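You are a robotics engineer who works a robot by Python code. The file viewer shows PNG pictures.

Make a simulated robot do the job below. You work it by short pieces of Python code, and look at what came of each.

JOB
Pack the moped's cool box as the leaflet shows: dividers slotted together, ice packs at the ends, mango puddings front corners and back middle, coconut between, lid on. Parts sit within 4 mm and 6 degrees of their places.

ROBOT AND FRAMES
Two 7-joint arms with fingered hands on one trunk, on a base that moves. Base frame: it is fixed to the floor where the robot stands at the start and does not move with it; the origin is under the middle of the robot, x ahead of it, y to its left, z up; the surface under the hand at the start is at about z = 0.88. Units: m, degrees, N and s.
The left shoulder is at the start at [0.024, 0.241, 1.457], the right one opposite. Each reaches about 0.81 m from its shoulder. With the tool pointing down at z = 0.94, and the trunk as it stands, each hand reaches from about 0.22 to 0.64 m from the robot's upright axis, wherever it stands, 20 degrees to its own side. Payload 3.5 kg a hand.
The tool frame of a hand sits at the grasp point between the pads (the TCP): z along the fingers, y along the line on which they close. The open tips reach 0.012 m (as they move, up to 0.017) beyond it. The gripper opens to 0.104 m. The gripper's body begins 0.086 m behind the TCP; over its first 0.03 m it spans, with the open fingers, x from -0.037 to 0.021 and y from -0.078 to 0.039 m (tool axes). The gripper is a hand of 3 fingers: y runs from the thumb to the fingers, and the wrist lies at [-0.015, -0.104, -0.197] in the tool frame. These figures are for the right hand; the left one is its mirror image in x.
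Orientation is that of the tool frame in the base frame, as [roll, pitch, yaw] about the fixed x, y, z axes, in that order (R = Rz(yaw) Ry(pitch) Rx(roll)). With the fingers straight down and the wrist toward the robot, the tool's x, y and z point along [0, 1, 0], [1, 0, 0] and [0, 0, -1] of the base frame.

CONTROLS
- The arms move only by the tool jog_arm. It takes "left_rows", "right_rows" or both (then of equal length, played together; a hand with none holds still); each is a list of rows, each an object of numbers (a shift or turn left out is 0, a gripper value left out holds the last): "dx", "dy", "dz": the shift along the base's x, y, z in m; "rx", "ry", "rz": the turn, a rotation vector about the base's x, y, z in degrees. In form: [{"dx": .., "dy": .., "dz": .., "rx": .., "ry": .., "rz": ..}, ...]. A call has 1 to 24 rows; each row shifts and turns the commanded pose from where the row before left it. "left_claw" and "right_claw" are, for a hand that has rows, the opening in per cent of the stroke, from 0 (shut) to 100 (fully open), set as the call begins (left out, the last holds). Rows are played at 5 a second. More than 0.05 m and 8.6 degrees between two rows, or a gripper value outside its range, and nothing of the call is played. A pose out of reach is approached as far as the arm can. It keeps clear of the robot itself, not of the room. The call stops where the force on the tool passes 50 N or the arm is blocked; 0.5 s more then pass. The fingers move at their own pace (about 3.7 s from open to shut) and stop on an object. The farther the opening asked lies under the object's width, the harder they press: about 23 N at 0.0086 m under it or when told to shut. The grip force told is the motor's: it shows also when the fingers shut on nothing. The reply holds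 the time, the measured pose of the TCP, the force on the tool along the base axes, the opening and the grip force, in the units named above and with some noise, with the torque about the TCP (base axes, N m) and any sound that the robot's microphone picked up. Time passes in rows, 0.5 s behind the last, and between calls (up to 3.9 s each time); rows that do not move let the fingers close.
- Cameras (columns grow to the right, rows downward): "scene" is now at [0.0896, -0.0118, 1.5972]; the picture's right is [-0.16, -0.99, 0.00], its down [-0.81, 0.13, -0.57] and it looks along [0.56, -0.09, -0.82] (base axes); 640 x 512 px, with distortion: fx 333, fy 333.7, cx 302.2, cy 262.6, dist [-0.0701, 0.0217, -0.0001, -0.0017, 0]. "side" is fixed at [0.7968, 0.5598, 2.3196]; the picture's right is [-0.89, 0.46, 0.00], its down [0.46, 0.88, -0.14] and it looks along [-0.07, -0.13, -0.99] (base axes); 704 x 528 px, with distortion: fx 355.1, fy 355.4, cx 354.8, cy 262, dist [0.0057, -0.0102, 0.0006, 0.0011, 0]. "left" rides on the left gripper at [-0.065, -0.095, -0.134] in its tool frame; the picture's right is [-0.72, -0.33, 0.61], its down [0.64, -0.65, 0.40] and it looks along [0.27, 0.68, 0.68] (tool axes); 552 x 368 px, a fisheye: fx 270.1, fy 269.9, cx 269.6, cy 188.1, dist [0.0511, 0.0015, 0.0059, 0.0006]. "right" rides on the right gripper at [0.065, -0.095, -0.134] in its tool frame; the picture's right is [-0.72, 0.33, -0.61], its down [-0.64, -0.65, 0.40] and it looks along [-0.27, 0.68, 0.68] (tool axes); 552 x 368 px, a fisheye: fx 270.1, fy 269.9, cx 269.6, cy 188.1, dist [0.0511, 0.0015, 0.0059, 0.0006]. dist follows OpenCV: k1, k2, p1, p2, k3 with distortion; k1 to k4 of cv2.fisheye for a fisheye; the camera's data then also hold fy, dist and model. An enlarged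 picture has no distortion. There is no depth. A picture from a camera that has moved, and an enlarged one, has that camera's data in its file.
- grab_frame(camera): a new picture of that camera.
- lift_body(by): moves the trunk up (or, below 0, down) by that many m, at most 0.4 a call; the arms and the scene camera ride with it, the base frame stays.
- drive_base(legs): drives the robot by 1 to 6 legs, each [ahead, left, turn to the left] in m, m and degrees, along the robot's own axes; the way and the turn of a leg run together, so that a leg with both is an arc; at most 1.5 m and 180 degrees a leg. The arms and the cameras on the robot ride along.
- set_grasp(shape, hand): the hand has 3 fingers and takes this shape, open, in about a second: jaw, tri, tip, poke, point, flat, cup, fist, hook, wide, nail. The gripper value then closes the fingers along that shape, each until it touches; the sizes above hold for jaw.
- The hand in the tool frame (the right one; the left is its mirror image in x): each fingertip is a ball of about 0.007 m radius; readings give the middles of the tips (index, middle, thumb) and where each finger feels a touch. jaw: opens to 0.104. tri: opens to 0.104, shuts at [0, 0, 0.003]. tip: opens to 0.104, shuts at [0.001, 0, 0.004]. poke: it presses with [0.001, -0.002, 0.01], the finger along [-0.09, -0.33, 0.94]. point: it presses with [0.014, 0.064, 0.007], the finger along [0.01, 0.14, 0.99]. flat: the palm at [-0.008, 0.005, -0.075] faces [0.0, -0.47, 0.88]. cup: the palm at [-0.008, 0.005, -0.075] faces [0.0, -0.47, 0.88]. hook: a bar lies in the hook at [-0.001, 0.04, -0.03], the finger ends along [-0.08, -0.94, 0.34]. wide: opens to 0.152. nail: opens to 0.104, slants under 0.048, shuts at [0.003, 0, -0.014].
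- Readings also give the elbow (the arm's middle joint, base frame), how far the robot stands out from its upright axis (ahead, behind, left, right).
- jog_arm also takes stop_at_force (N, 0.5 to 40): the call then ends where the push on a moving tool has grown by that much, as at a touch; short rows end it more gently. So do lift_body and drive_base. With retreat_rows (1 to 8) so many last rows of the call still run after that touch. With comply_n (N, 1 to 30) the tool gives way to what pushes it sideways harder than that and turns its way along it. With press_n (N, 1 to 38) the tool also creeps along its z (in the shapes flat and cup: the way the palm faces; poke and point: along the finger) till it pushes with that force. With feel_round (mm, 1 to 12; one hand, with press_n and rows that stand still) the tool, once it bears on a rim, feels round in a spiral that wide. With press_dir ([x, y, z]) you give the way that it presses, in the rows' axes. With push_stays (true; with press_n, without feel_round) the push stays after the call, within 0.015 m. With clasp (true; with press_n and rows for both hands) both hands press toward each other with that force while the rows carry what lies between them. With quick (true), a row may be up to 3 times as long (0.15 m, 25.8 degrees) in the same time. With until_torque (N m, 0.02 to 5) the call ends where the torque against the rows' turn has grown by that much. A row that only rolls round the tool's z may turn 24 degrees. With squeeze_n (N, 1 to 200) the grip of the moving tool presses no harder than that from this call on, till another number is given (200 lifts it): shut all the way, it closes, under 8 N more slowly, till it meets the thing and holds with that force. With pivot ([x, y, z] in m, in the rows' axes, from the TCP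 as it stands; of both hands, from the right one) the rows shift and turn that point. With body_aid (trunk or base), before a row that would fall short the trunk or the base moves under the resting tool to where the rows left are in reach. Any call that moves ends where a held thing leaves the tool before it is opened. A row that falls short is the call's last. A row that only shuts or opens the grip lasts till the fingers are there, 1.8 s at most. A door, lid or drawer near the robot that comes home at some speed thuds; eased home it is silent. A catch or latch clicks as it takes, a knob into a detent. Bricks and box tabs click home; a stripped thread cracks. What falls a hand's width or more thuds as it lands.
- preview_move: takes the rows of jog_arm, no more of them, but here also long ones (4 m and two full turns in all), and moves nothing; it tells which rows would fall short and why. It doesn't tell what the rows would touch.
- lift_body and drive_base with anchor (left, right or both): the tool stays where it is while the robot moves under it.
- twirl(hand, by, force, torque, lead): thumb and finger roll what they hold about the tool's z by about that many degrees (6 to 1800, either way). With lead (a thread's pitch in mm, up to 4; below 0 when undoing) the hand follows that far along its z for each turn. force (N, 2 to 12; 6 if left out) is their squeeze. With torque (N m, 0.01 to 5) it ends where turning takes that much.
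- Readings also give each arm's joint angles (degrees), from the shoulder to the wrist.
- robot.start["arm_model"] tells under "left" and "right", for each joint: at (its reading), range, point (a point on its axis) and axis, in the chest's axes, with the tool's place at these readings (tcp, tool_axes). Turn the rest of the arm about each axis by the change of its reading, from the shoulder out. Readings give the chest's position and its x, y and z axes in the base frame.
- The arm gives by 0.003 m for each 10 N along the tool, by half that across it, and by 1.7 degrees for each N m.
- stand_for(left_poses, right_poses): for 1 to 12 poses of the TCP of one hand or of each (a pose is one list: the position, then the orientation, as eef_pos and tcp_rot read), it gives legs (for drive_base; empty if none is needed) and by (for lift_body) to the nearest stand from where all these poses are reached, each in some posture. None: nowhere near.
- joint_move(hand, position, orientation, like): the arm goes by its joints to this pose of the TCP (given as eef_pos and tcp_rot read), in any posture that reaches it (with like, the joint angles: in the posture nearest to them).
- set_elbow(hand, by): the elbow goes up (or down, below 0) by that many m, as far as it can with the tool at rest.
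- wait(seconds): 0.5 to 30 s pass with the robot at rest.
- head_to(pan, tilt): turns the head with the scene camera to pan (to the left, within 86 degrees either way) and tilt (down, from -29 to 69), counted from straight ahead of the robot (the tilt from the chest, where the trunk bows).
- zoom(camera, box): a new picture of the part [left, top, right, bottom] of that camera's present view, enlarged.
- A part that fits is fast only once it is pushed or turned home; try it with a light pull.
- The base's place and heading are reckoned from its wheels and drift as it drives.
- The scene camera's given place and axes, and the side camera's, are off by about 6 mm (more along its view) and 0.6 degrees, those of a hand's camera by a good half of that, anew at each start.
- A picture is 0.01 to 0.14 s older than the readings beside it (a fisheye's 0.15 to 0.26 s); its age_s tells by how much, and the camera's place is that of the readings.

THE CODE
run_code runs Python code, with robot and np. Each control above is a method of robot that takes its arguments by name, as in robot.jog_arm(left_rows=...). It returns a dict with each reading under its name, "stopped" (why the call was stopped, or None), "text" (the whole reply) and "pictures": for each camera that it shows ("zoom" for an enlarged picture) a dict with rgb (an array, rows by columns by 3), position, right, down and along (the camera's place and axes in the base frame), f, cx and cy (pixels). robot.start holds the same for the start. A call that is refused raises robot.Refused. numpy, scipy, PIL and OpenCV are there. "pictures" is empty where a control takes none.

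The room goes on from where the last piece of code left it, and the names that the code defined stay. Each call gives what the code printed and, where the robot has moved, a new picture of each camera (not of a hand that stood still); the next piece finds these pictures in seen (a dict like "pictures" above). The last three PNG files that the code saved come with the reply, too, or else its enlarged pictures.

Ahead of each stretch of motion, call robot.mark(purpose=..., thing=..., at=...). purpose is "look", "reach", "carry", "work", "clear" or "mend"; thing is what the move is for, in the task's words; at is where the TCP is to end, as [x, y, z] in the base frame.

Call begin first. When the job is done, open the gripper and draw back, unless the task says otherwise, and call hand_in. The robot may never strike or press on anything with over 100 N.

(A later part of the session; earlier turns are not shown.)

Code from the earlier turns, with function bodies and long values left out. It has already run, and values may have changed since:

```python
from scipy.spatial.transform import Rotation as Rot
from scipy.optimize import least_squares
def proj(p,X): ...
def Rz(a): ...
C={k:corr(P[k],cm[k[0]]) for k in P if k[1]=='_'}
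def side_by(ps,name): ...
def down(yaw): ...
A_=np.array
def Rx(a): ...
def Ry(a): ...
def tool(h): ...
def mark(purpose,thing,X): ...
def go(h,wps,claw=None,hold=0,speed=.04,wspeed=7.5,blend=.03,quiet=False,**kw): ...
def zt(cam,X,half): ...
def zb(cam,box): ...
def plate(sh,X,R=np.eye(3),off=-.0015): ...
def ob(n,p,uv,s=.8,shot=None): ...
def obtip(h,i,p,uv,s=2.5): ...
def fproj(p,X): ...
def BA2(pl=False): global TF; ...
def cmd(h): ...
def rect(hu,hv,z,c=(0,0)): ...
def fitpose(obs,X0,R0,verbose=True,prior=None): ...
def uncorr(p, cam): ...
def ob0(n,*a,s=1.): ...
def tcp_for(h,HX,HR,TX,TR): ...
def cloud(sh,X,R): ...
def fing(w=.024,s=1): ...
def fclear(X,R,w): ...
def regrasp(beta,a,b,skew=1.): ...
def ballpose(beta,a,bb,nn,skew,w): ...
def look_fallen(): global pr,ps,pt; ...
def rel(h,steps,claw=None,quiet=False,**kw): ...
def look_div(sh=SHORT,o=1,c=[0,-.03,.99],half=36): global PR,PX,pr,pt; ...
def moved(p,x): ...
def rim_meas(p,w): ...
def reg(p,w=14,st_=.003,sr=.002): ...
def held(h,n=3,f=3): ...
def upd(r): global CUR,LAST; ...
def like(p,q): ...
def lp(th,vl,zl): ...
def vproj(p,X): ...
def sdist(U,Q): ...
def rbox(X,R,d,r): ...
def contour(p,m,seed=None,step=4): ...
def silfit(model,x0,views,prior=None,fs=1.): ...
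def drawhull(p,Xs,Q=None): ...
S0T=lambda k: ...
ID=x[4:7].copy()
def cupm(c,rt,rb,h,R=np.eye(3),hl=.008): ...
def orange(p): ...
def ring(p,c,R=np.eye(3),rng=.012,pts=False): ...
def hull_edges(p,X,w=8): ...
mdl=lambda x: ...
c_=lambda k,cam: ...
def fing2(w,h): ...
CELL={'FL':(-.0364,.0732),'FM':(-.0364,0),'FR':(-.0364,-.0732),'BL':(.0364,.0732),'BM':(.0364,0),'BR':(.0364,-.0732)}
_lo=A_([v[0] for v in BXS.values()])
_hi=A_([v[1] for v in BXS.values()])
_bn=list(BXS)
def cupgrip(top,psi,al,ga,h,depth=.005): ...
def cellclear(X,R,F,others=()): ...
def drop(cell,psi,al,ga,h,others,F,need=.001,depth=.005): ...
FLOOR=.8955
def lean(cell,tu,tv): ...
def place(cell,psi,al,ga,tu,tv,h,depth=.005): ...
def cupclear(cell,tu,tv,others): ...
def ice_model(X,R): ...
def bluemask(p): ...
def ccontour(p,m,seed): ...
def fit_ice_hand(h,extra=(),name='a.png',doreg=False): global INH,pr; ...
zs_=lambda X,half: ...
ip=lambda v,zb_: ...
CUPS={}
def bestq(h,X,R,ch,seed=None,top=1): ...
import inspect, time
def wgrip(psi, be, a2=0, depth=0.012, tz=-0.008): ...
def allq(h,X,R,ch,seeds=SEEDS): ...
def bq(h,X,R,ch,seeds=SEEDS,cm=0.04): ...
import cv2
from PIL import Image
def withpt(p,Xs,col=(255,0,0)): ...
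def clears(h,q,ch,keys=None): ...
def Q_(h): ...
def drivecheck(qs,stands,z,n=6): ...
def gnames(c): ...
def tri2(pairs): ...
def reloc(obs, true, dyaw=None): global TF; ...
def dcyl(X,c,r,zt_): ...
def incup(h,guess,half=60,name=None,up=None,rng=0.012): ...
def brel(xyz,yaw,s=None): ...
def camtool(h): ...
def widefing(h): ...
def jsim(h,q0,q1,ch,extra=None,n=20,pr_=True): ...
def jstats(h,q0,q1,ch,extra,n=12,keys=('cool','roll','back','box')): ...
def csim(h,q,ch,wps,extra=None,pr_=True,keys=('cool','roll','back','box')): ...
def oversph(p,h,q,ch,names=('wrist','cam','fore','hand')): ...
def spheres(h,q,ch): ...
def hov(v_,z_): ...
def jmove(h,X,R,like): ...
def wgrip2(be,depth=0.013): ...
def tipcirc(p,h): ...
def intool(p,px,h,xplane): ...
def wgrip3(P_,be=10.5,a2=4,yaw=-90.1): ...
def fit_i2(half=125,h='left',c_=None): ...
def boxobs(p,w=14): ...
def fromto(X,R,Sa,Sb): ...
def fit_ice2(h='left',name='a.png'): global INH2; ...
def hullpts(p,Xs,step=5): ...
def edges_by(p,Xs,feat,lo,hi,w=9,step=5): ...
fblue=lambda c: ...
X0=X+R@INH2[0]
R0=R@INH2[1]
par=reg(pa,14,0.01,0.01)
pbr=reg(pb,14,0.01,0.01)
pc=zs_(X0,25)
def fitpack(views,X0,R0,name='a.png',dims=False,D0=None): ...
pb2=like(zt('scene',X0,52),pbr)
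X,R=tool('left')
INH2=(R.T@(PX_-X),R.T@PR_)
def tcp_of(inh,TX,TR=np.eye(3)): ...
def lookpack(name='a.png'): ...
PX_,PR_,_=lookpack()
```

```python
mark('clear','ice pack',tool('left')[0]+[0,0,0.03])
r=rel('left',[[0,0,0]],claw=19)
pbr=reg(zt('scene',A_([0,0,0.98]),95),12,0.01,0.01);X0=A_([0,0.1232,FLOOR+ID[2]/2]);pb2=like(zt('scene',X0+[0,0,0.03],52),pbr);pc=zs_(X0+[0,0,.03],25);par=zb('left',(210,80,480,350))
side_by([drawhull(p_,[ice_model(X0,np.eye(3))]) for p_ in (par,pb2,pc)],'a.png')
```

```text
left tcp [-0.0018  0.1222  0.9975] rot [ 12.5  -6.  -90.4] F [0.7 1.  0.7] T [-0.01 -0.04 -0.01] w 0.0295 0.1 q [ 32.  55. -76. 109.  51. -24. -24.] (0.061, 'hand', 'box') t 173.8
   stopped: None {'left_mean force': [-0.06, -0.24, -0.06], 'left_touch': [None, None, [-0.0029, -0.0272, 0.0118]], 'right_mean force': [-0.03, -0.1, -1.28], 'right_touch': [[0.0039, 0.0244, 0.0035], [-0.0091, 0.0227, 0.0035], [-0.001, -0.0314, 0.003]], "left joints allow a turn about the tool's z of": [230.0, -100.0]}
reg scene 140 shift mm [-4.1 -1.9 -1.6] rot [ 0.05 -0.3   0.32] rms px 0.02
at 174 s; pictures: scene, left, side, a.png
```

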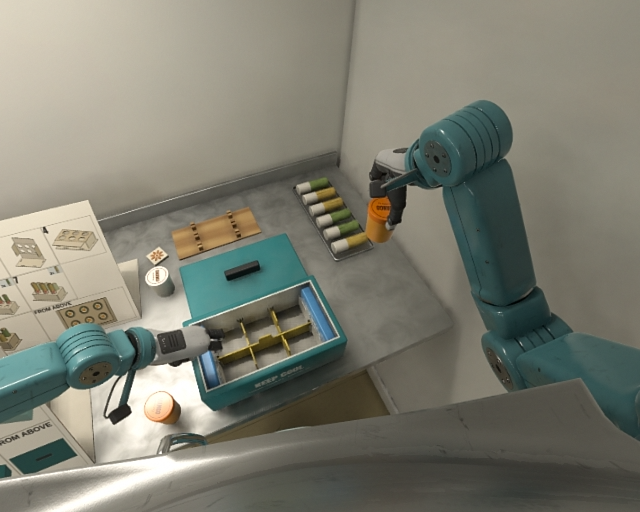

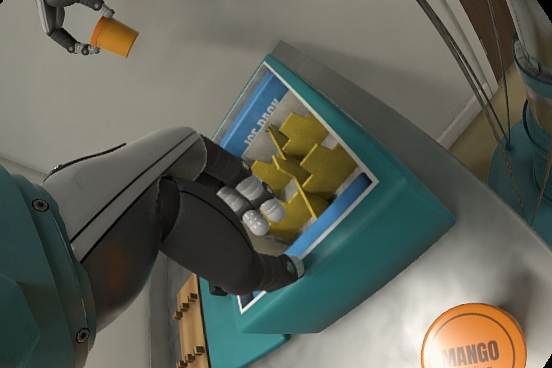

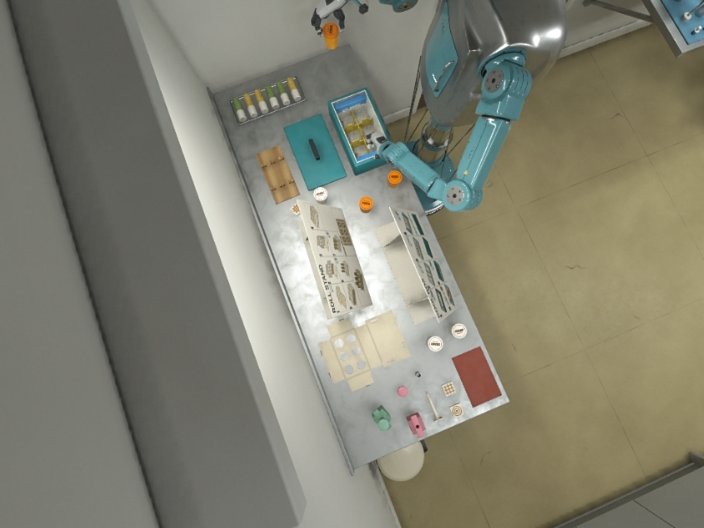

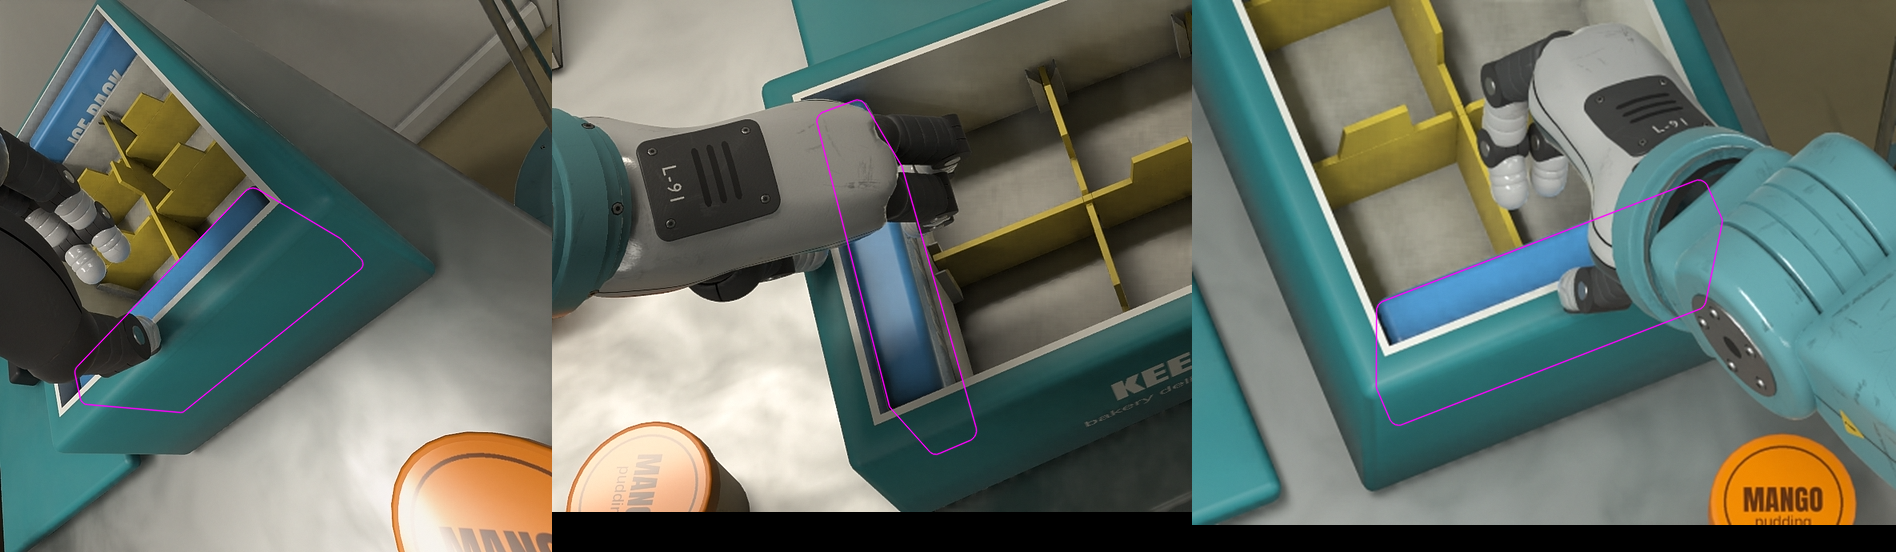

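```python
print(list(C.keys()))
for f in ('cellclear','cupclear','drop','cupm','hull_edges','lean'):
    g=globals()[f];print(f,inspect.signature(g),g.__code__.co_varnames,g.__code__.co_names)
for n_,l_,h_ in zip(_bn,_lo,_hi): print(n_,l_,h_)
p1=zt('side',A_([-0.03,0.62,1.0]),45);p2=zb('scene',(0,380,110,480))
side_by([p1,p2],'a.png')
for cam in ('scene','left'):
    Image.fromarray(robot.start['pictures'][cam]['rgb']).resize((1280,int(1280*robot.start['pictures'][cam]['rgb'].shape[0]/robot.start['pictures'][cam]['rgb'].shape[1]))).save(cam+'0.png')
```

```text
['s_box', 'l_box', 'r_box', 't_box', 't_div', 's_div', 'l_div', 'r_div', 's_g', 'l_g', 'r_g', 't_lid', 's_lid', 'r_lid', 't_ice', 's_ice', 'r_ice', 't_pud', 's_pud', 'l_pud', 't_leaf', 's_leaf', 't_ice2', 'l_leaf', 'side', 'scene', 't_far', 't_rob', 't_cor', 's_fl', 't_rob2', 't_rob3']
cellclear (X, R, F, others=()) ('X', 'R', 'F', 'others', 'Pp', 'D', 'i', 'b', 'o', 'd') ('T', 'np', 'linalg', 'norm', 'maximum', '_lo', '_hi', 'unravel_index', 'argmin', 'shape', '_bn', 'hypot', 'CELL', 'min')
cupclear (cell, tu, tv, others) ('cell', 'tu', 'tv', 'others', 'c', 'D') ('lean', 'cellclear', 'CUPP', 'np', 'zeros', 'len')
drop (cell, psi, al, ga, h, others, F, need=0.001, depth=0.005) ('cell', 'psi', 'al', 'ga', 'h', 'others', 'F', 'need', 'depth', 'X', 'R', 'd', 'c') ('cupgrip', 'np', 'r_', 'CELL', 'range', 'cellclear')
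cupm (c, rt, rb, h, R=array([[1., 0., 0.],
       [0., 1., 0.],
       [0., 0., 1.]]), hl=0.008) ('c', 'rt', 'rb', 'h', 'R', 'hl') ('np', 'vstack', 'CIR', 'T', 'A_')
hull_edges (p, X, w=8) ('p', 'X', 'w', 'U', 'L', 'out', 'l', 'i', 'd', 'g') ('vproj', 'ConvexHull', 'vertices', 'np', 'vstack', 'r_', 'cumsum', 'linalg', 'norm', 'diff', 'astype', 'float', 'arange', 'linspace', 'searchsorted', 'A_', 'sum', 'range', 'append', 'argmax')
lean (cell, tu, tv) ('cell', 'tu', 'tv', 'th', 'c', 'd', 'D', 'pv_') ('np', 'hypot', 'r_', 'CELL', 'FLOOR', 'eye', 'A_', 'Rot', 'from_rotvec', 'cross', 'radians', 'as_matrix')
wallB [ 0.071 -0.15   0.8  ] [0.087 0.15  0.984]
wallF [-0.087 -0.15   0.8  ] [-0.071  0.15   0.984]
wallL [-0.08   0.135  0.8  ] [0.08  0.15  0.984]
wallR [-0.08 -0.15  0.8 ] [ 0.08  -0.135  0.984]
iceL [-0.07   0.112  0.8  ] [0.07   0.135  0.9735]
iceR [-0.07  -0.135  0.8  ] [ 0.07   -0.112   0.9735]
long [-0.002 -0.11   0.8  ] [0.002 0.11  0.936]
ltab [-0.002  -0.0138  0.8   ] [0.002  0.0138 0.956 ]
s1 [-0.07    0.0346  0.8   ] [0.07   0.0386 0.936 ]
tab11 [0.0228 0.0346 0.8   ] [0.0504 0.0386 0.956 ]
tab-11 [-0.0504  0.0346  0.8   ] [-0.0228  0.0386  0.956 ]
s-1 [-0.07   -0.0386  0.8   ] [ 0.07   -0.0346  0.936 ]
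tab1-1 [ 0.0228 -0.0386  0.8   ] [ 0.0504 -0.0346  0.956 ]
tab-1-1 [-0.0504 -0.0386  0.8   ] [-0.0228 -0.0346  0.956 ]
at 174 s; pictures: a.png, scene0.png, left0.png
```

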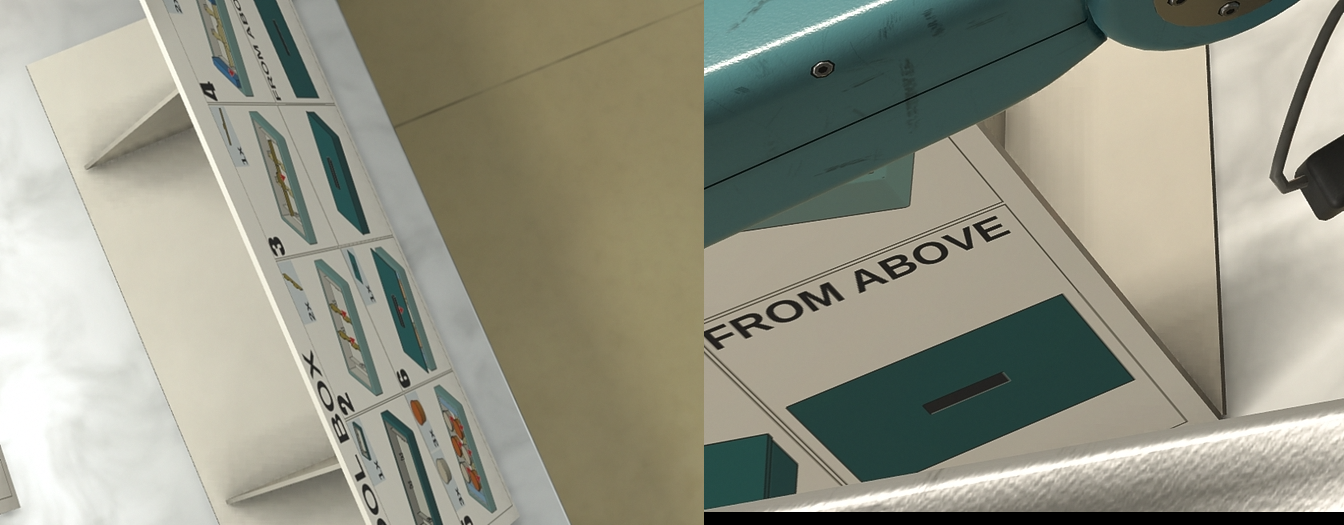

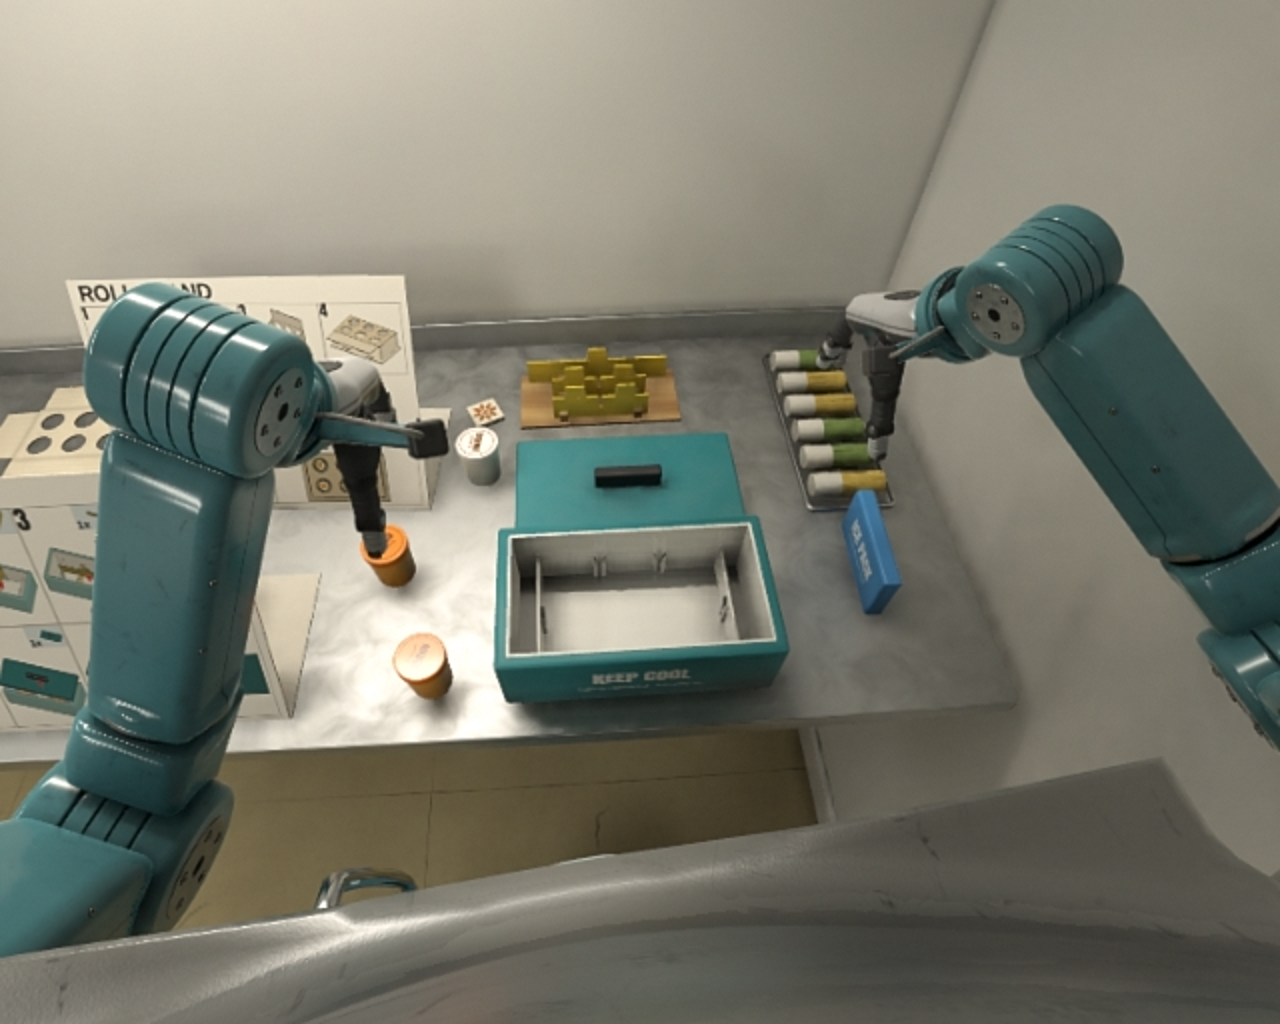

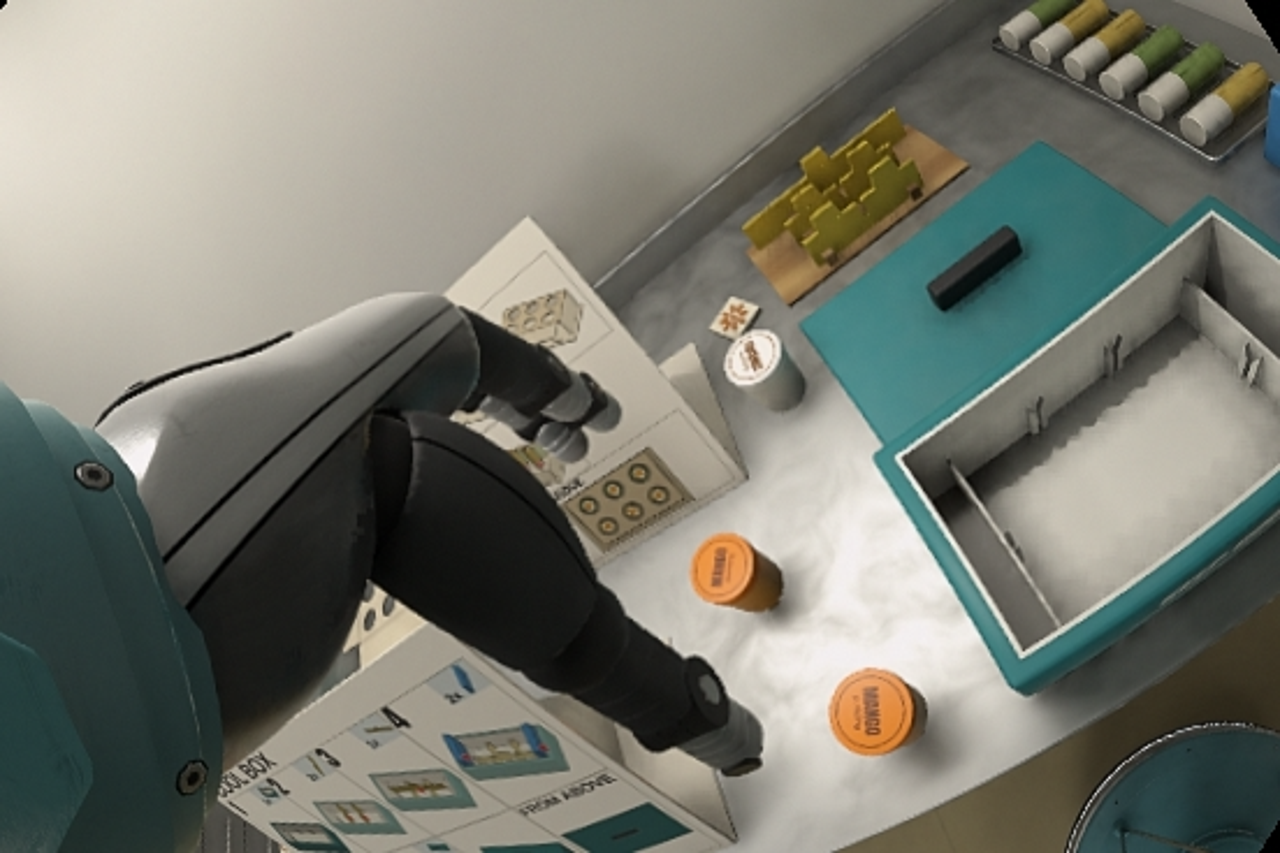

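```python
def fing3(h,yf,yt):
    # finger spheres for given tip places (fingers yf, thumb yt)
    wf=2*yf-0.0145;wt=-2*yt-0.0155
    a_=fing2(wf,h);b_=fing2(wt,h);th=A_([n_.startswith('th') for n_ in a_[2]])
    return np.where(th[:,None],b_[0],a_[0]),a_[1],a_[2]
FG=fing3('right',0.028,-0.037)
for n_ in ('idx0','mid0','th0','th1','th2'):
    i=list(FG[2]).index(n_);print(n_,FG[0][i],FG[1][i])
def drawsph(p,W,rs,col=(255,0,0),gam=0.7):
    im=np.clip(255*(np.ascontiguousarray(p['rgb'])/255.)**gam,0,255).astype(np.uint8)
    for T_,r_ in zip(W,rs):
        d=T_-p['position'];d/=np.linalg.norm(d);a_=np.cross(d,[0.3,0.2,1.]);a_/=np.linalg.norm(a_);b_=np.cross(d,a_)
        th=np.linspace(0,2*np.pi,30);U=proj(p,T_+r_*(np.outer(np.cos(th),a_)+np.outer(np.sin(th),b_)))
        cv2.polylines(im,[np.round(U).astype(np.int32)],True,col,1)
    q_=dict(p);q_['rgb']=im;return q_
X,R=tool('right');ctop=X+R@A_([-0.0015,-0.003,-0.0042])
V=[zt('left',X,50),zt('side',X,22),zt('scene',X,36),zt('right',X,75)]
sel=slice(0,None,5)
side_by([drawhull(drawsph(p_,FG[0][sel]@R.T+X,FG[1][sel]),[cupm(ctop,0.0277,0.024,0.066)]) for p_ in V[:2]],'a.png')
side_by([drawhull(drawsph(p_,FG[0][sel]@R.T+X,FG[1][sel]),[cupm(ctop,0.0277,0.024,0.066)]) for p_ in V[2:]],'b.png')
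print(cupm(ctop,0.0277,0.024,0.066).min(0),cupm(ctop,0.0277,0.024,0.066).max(0),ctop)
```

```text
idx0 [0.006  0.0276 0.0035] 0.007
mid0 [-0.011   0.0278  0.0034] 0.007
th0 [ 0.     -0.0375  0.0026] 0.0078
th1 [ 0.     -0.0421 -0.0174] 0.009
th2 [-0.003  -0.0443 -0.0472] 0.012
[-0.0109 -0.2737  1.2225] [ 0.0445 -0.2183  1.2885] [ 0.0168 -0.246   1.2225]
at 174 s; pictures: a.png, b.png
```

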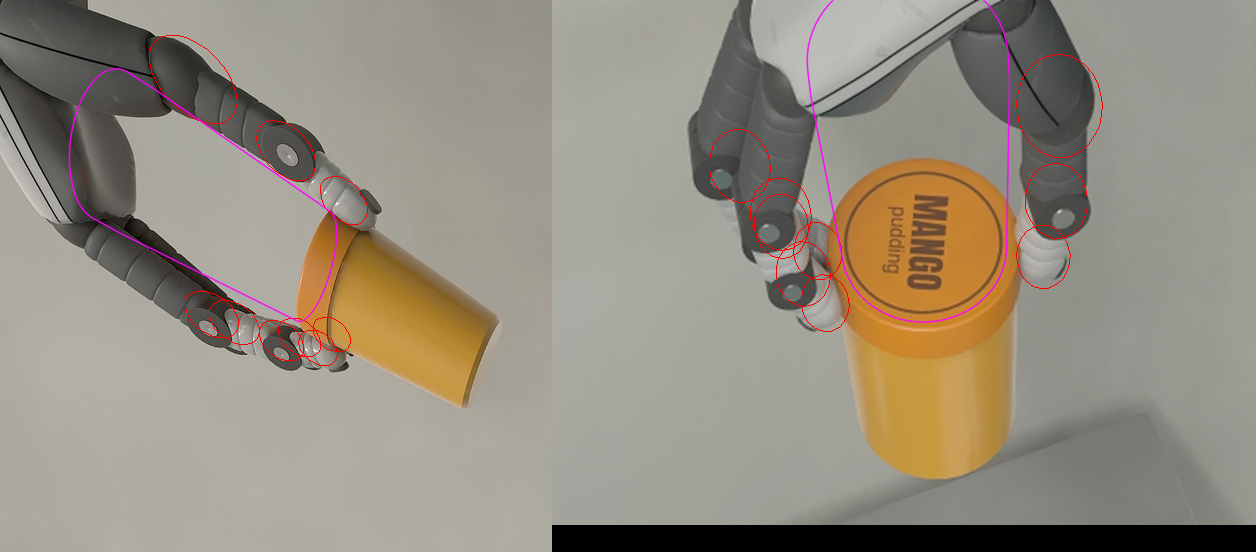

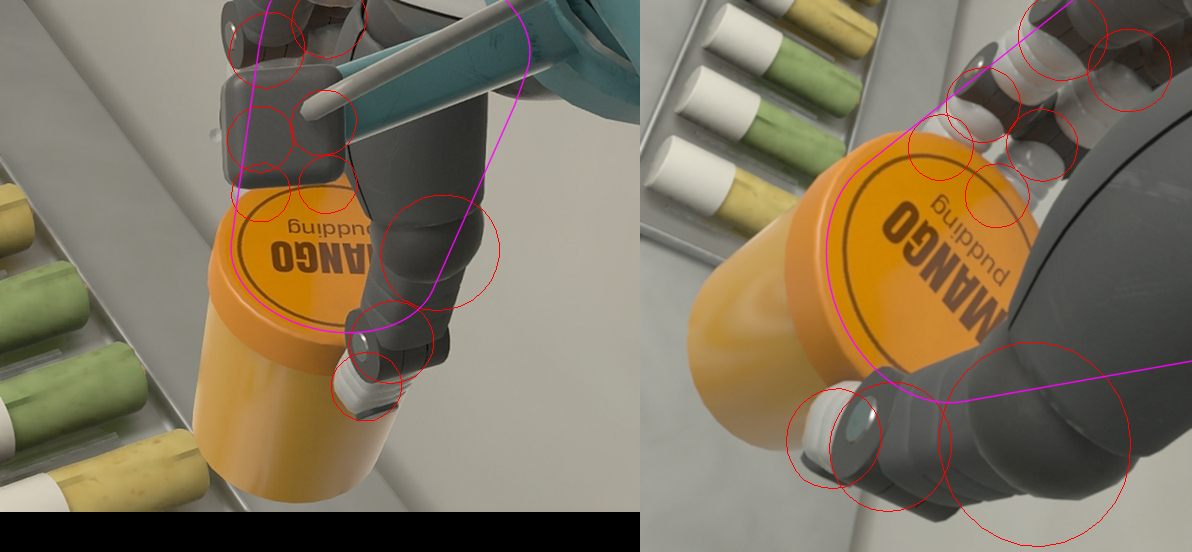

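```python
def cupT(top,D=np.eye(3),rb=0.024):
    return cupm(A_(top)-D[:,2]*0.066,0.0277,rb,0.066,D,0.010)
def tiltR(a,b): return Rot.from_rotvec([-b,a,0]).as_matrix()   # top leans a toward +u, b toward +v (rad)
def cuptilt(V,top,D0=np.eye(3),name='a.png'):
    n=len(V);x=np.zeros(3+3*n)
    M=lambda x,i: cupT(top+x[3+3*i:6+3*i],tiltR(x[0],x[1])@D0,0.024+x[2])
    for w in (12,6,4):
        E=[A_(hull_edges(p,M(x,i),w)) for i,p in enumerate(V)]
        f=lambda x: np.concatenate([sdist(vproj(p,M(x,i)),E[i]) for i,p in enumerate(V)]+[x[:2]/0.1,x[2:3]/0.001,x[3:]/0.002])
        x=least_squares(f,x,x_scale=1e-3,loss='cauchy',f_scale=1.0).x
    print('tilt',np.round(np.degrees(x[:2]),2),'rb',0.024+x[2],'off',np.round(x[3:]*1000,1))
    if name: side_by([drawhull(p,[M(x,i)],E[i]) for i,p in enumerate(V)],name)
    return tiltR(x[0],x[1])@D0
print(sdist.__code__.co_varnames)
D_=cuptilt(V[:3],ctop);D2=cuptilt(V[3:],ctop,name='b.png');print(Rot.from_matrix(R@down(-14).T).as_euler('xyz',degrees=True))
```

```text
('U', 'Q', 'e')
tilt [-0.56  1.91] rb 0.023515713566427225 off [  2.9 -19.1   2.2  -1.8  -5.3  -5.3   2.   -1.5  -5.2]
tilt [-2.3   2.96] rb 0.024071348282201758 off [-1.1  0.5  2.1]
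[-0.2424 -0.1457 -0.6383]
at 174 s; pictures: a.png, b.png
```

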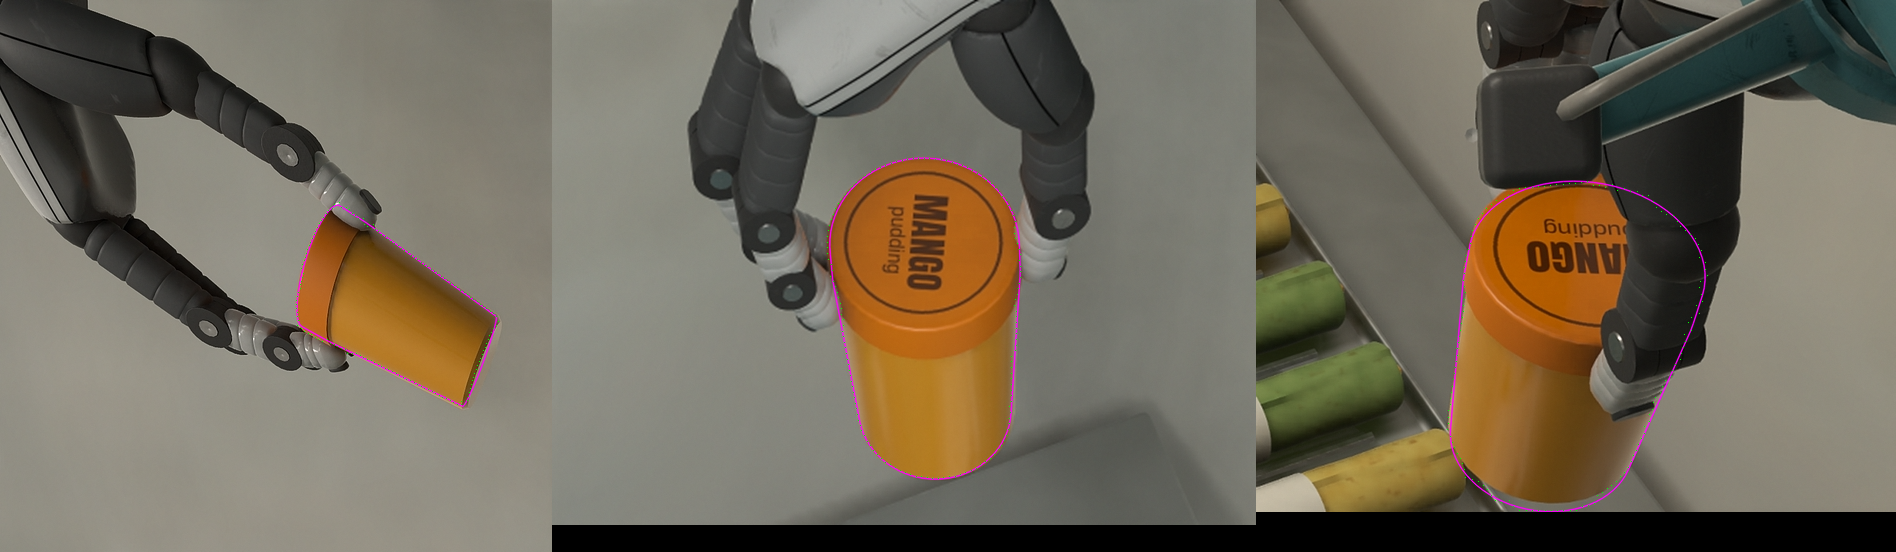

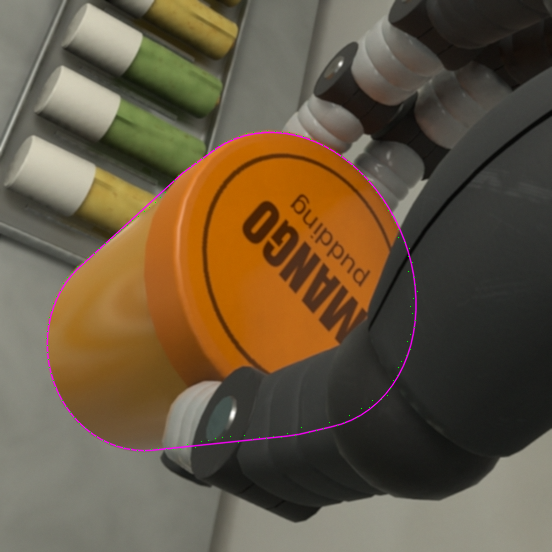

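```python
CD=A_([0.0277,0.024,0.066])
def cupT(top,D=np.eye(3),d=None):
    rt,rb,hh=CD if d is None else d;c_=np.c_[np.cos(np.linspace(0,2*np.pi,72,endpoint=False)),np.sin(np.linspace(0,2*np.pi,72,endpoint=False)),np.zeros(72)]
    P_=np.vstack([c_*r_+[0,0,z_] for r_,z_ in ((rt-0.001,0),(rt,-0.001),(rt,-0.0095),(rb,-hh+0.0007),(rb-0.0007,-hh))]);return P_@D.T+A_(top)
def cupfit(V,top,D0=np.eye(3),name='a.png',dims=False,so=0.001,stilt=0.1,ws=(12,6,4)):
    n=len(V);x=np.zeros(8+3*n)
    M=lambda x,i: cupT(top+x[5:8]+x[8+3*i:11+3*i],tiltR(x[0],x[1])@D0,CD+x[2:5])
    for w in ws:
        E=[A_(hull_edges(p,M(x,i),w)) for i,p in enumerate(V)]
        def f(x):
            e=np.concatenate([sdist(vproj(p,M(x,i)),E[i]) for i,p in enumerate(V)]);e=np.sign(e)*np.sqrt(np.log1p(e**2))*0.5
            return np.r_[e,x[:2]/stilt,x[2:5]/(0.003 if dims else 1e-6),x[5:8]/0.01,x[8:]/so]
        x=least_squares(f,x,x_scale=1e-3).x
    D=tiltR(x[0],x[1])@D0;T_=top+x[5:8]
    print('top',T_,'bottom',T_-D[:,2]*(CD[2]+x[4]),'tilt',np.round(np.degrees(D[:2,2]),2),'dims',CD+x[2:5],'off',np.round(x[8:]*1000,1))
    if name: side_by([drawhull(p,[M(x,i)],E[i]) for i,p in enumerate(V)],name)
    return T_,D,CD+x[2:5]
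_=cupfit(V,ctop,dims=True,so=0.0015)
V1=[zt('left',CUPS['m1']-[0,0,0.02],70),zt('scene',CUPS['m1']-[0,0,0.03],28),zs_(CUPS['m1']-[0,0,0.03],15)]
_=cupfit(V1[1:],CUPS['m1'],dims=True,stilt=1e-5,name='b.png')
V2=[zt('scene',CUPS['c1']-[0,0,0.03],28),zs_(CUPS['c1']-[0,0,0.03],15)]
_=cupfit(V2,CUPS['c1'],dims=True,stilt=1e-5,name='c.png')
```

```text
top [ 0.0164 -0.2446  1.2208] bottom [ 0.0168 -0.2477  1.1587] tilt [-0.33  2.8 ] dims [0.0265 0.0235 0.0622] off [-1.  -0.3 -0.5  0.6 -0.  -0.4 -0.   0.6 -0.1  0.4 -0.2  0.9]
top [-0.0511  0.2367  0.9456] bottom [-0.0511  0.2367  0.8783] tilt [-0. -0.] dims [0.028  0.0232 0.0673] off [ 0.8 -0.2 -0.5 -0.8  0.2  0.5]
top [0.2543 0.1885 0.9463] bottom [0.2543 0.1885 0.8803] tilt [-0. -0.] dims [0.0277 0.0237 0.066 ] off [ 0.8 -0.5 -0.2 -0.8  0.5  0.2]
at 174 s; pictures: b.png, c.png
```

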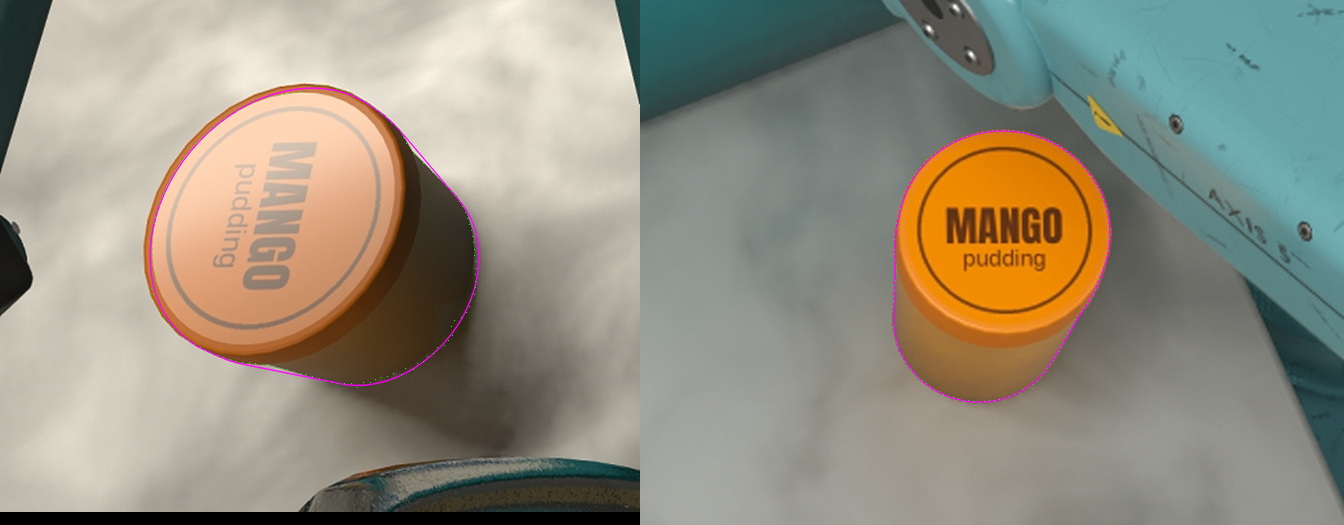

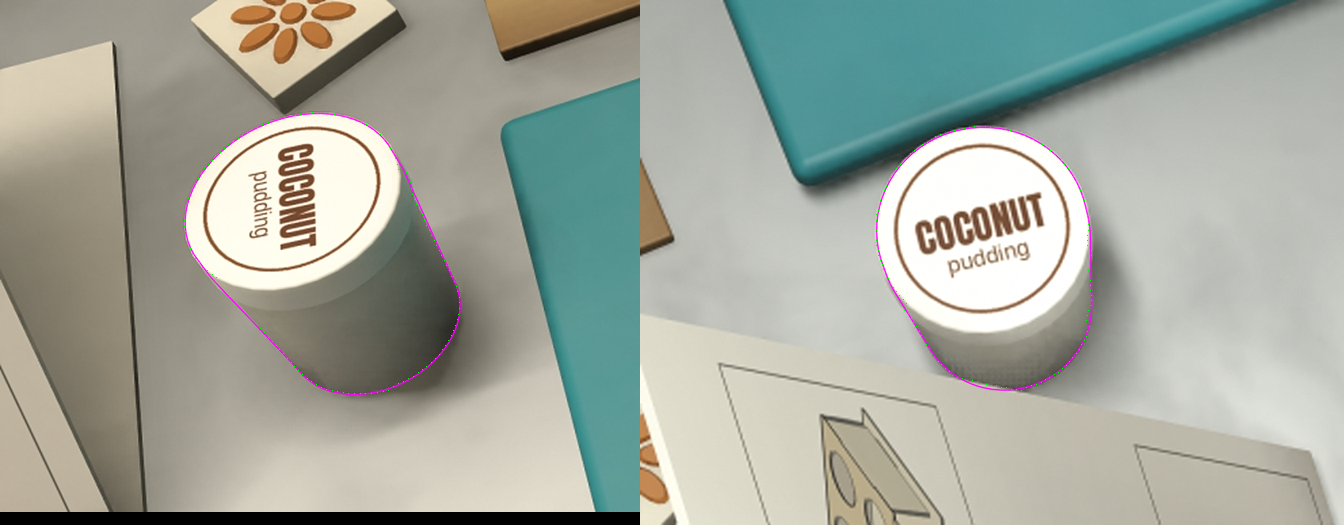

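```python
V=[zt('left',ctop-[0,0,0.03],36),zt('side',ctop-[0,0,0.02],18),zt('scene',ctop-[0,0,0.03],36),zt('right',ctop-[0,0,0.02],75)]
for i in range(4): cupfit(V[i:i+1],ctop,dims=True,name=None)
_=cupfit(V[:2],ctop,dims=True,so=0.0015,name='a.png')
_=cupfit(V[2:],ctop,dims=True,so=0.0015,name='b.png')
for p_ in V[1:]: print(ring(p_,ctop))
```

```text
top [ 0.0167 -0.2506  1.2217] bottom [ 0.0172 -0.253   1.1581] tilt [-0.43  2.17] dims [0.0268 0.0237 0.0636] off [-0. -0. -0.]
top [ 0.0164 -0.2476  1.2234] bottom [ 0.0174 -0.2469  1.1578] tilt [-0.86 -0.66] dims [0.0277 0.0236 0.0656] off [-0. -0.  0.]
top [ 0.0187 -0.249   1.2204] bottom [ 0.0161 -0.2455  1.1575] tilt [ 2.36 -3.17] dims [0.0288 0.0231 0.063 ] off [ 0. -0. -0.]
top [ 0.0168 -0.2454  1.2256] bottom [ 0.0179 -0.2484  1.1589] tilt [-0.94  2.59] dims [0.027  0.024  0.0668] off [-0.  0.  0.]
top [ 0.0167 -0.2491  1.2238] bottom [ 0.0171 -0.2503  1.1573] tilt [-0.36  1.03] dims [0.0274 0.0239 0.0665] off [ 0.2 -1.8  0.6 -0.2  1.7 -0.5]
top [ 0.0198 -0.25    1.2203] bottom [ 0.016  -0.246   1.1582] tilt [ 3.49 -3.68] dims [0.0288 0.0232 0.0623] off [-0.4  0.4 -0.8  0.4 -0.5  0.7]
(array([ 0.0165, -0.2476,  1.2225]), np.float64(0.022595888292810565), 72)
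(array([ 0.0172, -0.2472,  1.2225]), np.float64(0.02287455127565445), 35)
(array([ 0.0181, -0.2484,  1.2225]), np.float64(0.022997493958150976), 44)
at 174 s; pictures: a.png, b.png
```

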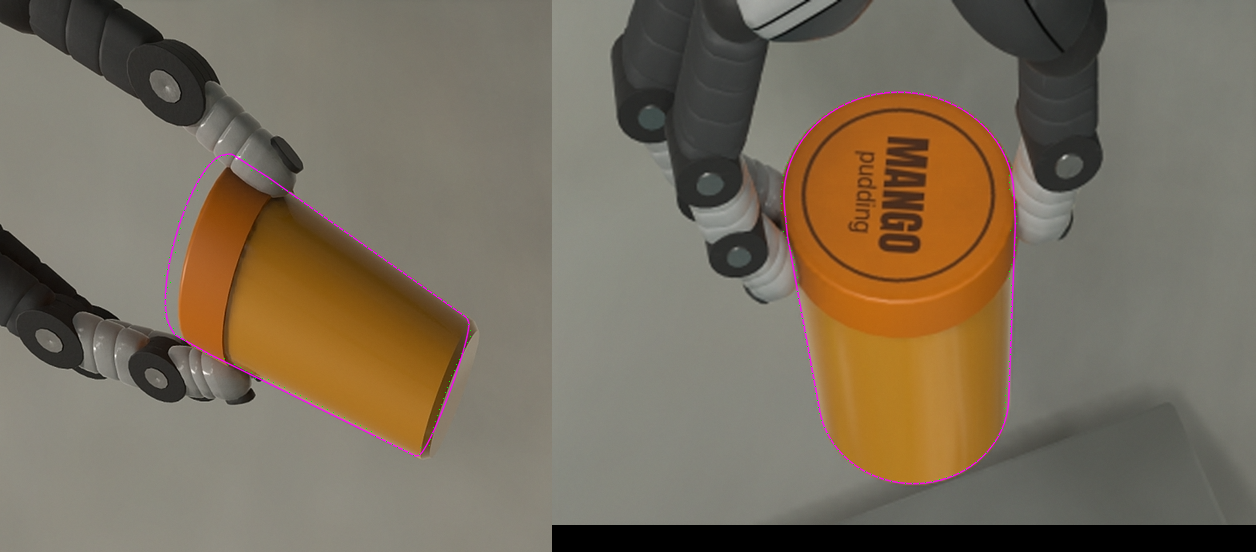

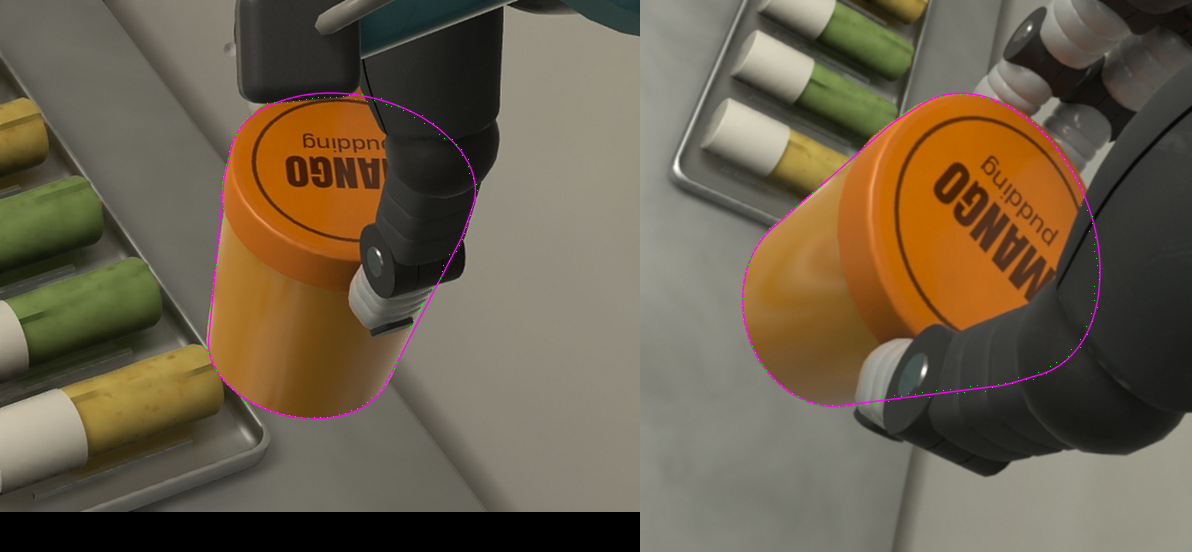

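```python
def FGO(h):
    a_=fing3(h,0.028,-0.037);P_=a_[0].copy();P_[[not n_.startswith('th') for n_ in a_[2]],1]+=0.001
    b_=fing3(h,0.0365,-0.0372);return np.vstack([P_,b_[0]]),np.r_[a_[1],b_[1]],list(a_[2])+[n_+'o' for n_ in b_[2]]
def inh_cup(h,depth=0.0075,al=0,ga=0):
    s_=1 if h=='right' else -1
    Rh=down(0)@Rx(al)@Ry(ga*s_)   # hand relative to an upright cup
    mid=A_([-0.0018*s_,-0.0028,0.0034])
    return mid+Rh.T@A_([0,0,depth]),Rh
def cuppose(cell,tu,tv,d=0,off=(0,0)):
    th=np.radians(np.hypot(tu,tv));D=tiltR(np.radians(tu),np.radians(tv));c_=np.r_[A_(CELL[cell])+off,FLOOR]
    pv_=c_+(A_([tu,tv,0])/np.hypot(tu,tv)*0.0235 if th>0 else 0)
    return pv_+D@(c_+[0,0,0.066]-pv_)+[0,0,d],D
def place2(cell,psi,tu,tv,inh,d=0,off=(0,0)):
    top,D=cuppose(cell,tu,tv,d,off);R=D@Rz(psi)@inh[1];return top-R@inh[0],R
CP_=cupT([0,0,0])[::2];CP_=np.vstack([CP_,(cupT([0,0,0])[144:216:2]*0.7+cupT([0,0,0])[216:288:2]*0.3)])
def cupcl(cell,tu,tv,d=0,off=(0,0),others=()):
    top,D=cuppose(cell,tu,tv,d,off);return cellclear(top,D,(CP_,np.zeros(len(CP_)),['cup']*len(CP_)),others)
def search(cell,h,psis,others,inh,ds=(0,),top=6,mx=8,off=(0,0)):
    F=FGO(h);o=[]
    for d in ds:
      for tu in range(-mx,mx+1):
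        for tv in range(-mx,mx+1):
            if np.hypot(tu,tv)>mx+0.1: continue
            cc=cupcl(cell,tu,tv,d,off,others)
            if cc[0]<0.001: continue
            for ps_ in psis:
                c_=cellclear(*place2(cell,ps_,tu,tv,inh,d,off),F,others)
                o.append((round(min(c_[0],cc[0])*1000-0.15*np.hypot(tu,tv),1),ps_,tu,tv,d,round(c_[0]*1000,1),c_[1:],round(cc[0]*1000,1),cc[2]))
    o.sort(reverse=True)
    for k in o[:top]: print(cell,h,k)
t0=time.time()
search('FR','right',range(30,75,5),(),inh_cup('right'))
search('FR','right',range(-70,-20,5),(),inh_cup('right'),top=3)
search('FL','right',list(range(-70,-20,5))+list(range(25,65,5)),(),inh_cup('right'),top=3)
search('BM','right',list(range(-90,-20,10))+list(range(30,100,10)),(),inh_cup('right'),top=3)
print(time.time()-t0)
```

```text
FR right (np.float64(2.8), 45, 6, 1, 0, np.float64(3.9), ('tab-1-1', 'idx0'), np.float64(3.7), 'cup')
FR right (np.float64(2.8), 45, 6, 0, 0, np.float64(4.3), ('iceR', 'th0o'), np.float64(3.7), 'cup')
FR right (np.float64(2.8), 45, 5, 0, 0, np.float64(3.6), ('wallF', 'th1o'), np.float64(4.4), 'cup')
FR right (np.float64(2.5), 45, 6, 2, 0, np.float64(3.4), ('tab-1-1', 'idx0'), np.float64(3.7), 'cup')
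FR right (np.float64(2.3), 45, 5, 1, 0, np.float64(3.1), ('tab-1-1', 'idx0'), np.float64(4.4), 'cup')
FR right (np.float64(2.0), 45, 6, 3, 0, np.float64(3.0), ('tab-1-1', 'idx0'), np.float64(3.7), 'cup')
FR right (np.float64(1.0), -25, 8, 1, 0, np.float64(2.2), ('wallF', 'th1o'), np.float64(2.3), 'cup')
FR right (np.float64(0.9), -30, 7, 3, 0, np.float64(2.1), ('wallF', 'th1o'), np.float64(3.0), 'cup')
FR right (np.float64(0.8), -30, 7, 4, 0, np.float64(2.0), ('wallF', 'th1o'), np.float64(2.9), 'cup')
FL right (np.float64(2.8), -40, 6, 0, 0, np.float64(4.1), ('iceL', 'th0o'), np.float64(3.7), 'cup')
FL right (np.float64(2.8), -40, 6, -1, 0, np.float64(4.7), ('wallF', 'th1o'), np.float64(3.7), 'cup')
FL right (np.float64(2.7), -40, 6, -2, 0, np.float64(4.8), ('wallF', 'th1o'), np.float64(3.7), 'cup')
BM right (np.float64(-1.5), -50, -5, 5, 0, np.float64(-0.4), ('tab1-1', 'mid0o'), np.float64(1.8), 'cup')
BM right (np.float64(-2.6), 60, -3, -6, 0, np.float64(-1.6), ('wallB', 'mid1o'), np.float64(1.0), 'cup')
BM right (np.float64(-2.6), 60, -5, -5, 0, np.float64(-1.5), ('tab11', 'idx0o'), np.float64(1.8), 'cup')
0.8469376564025879
at 174 s; pictures: none, as the robot has not moved
```

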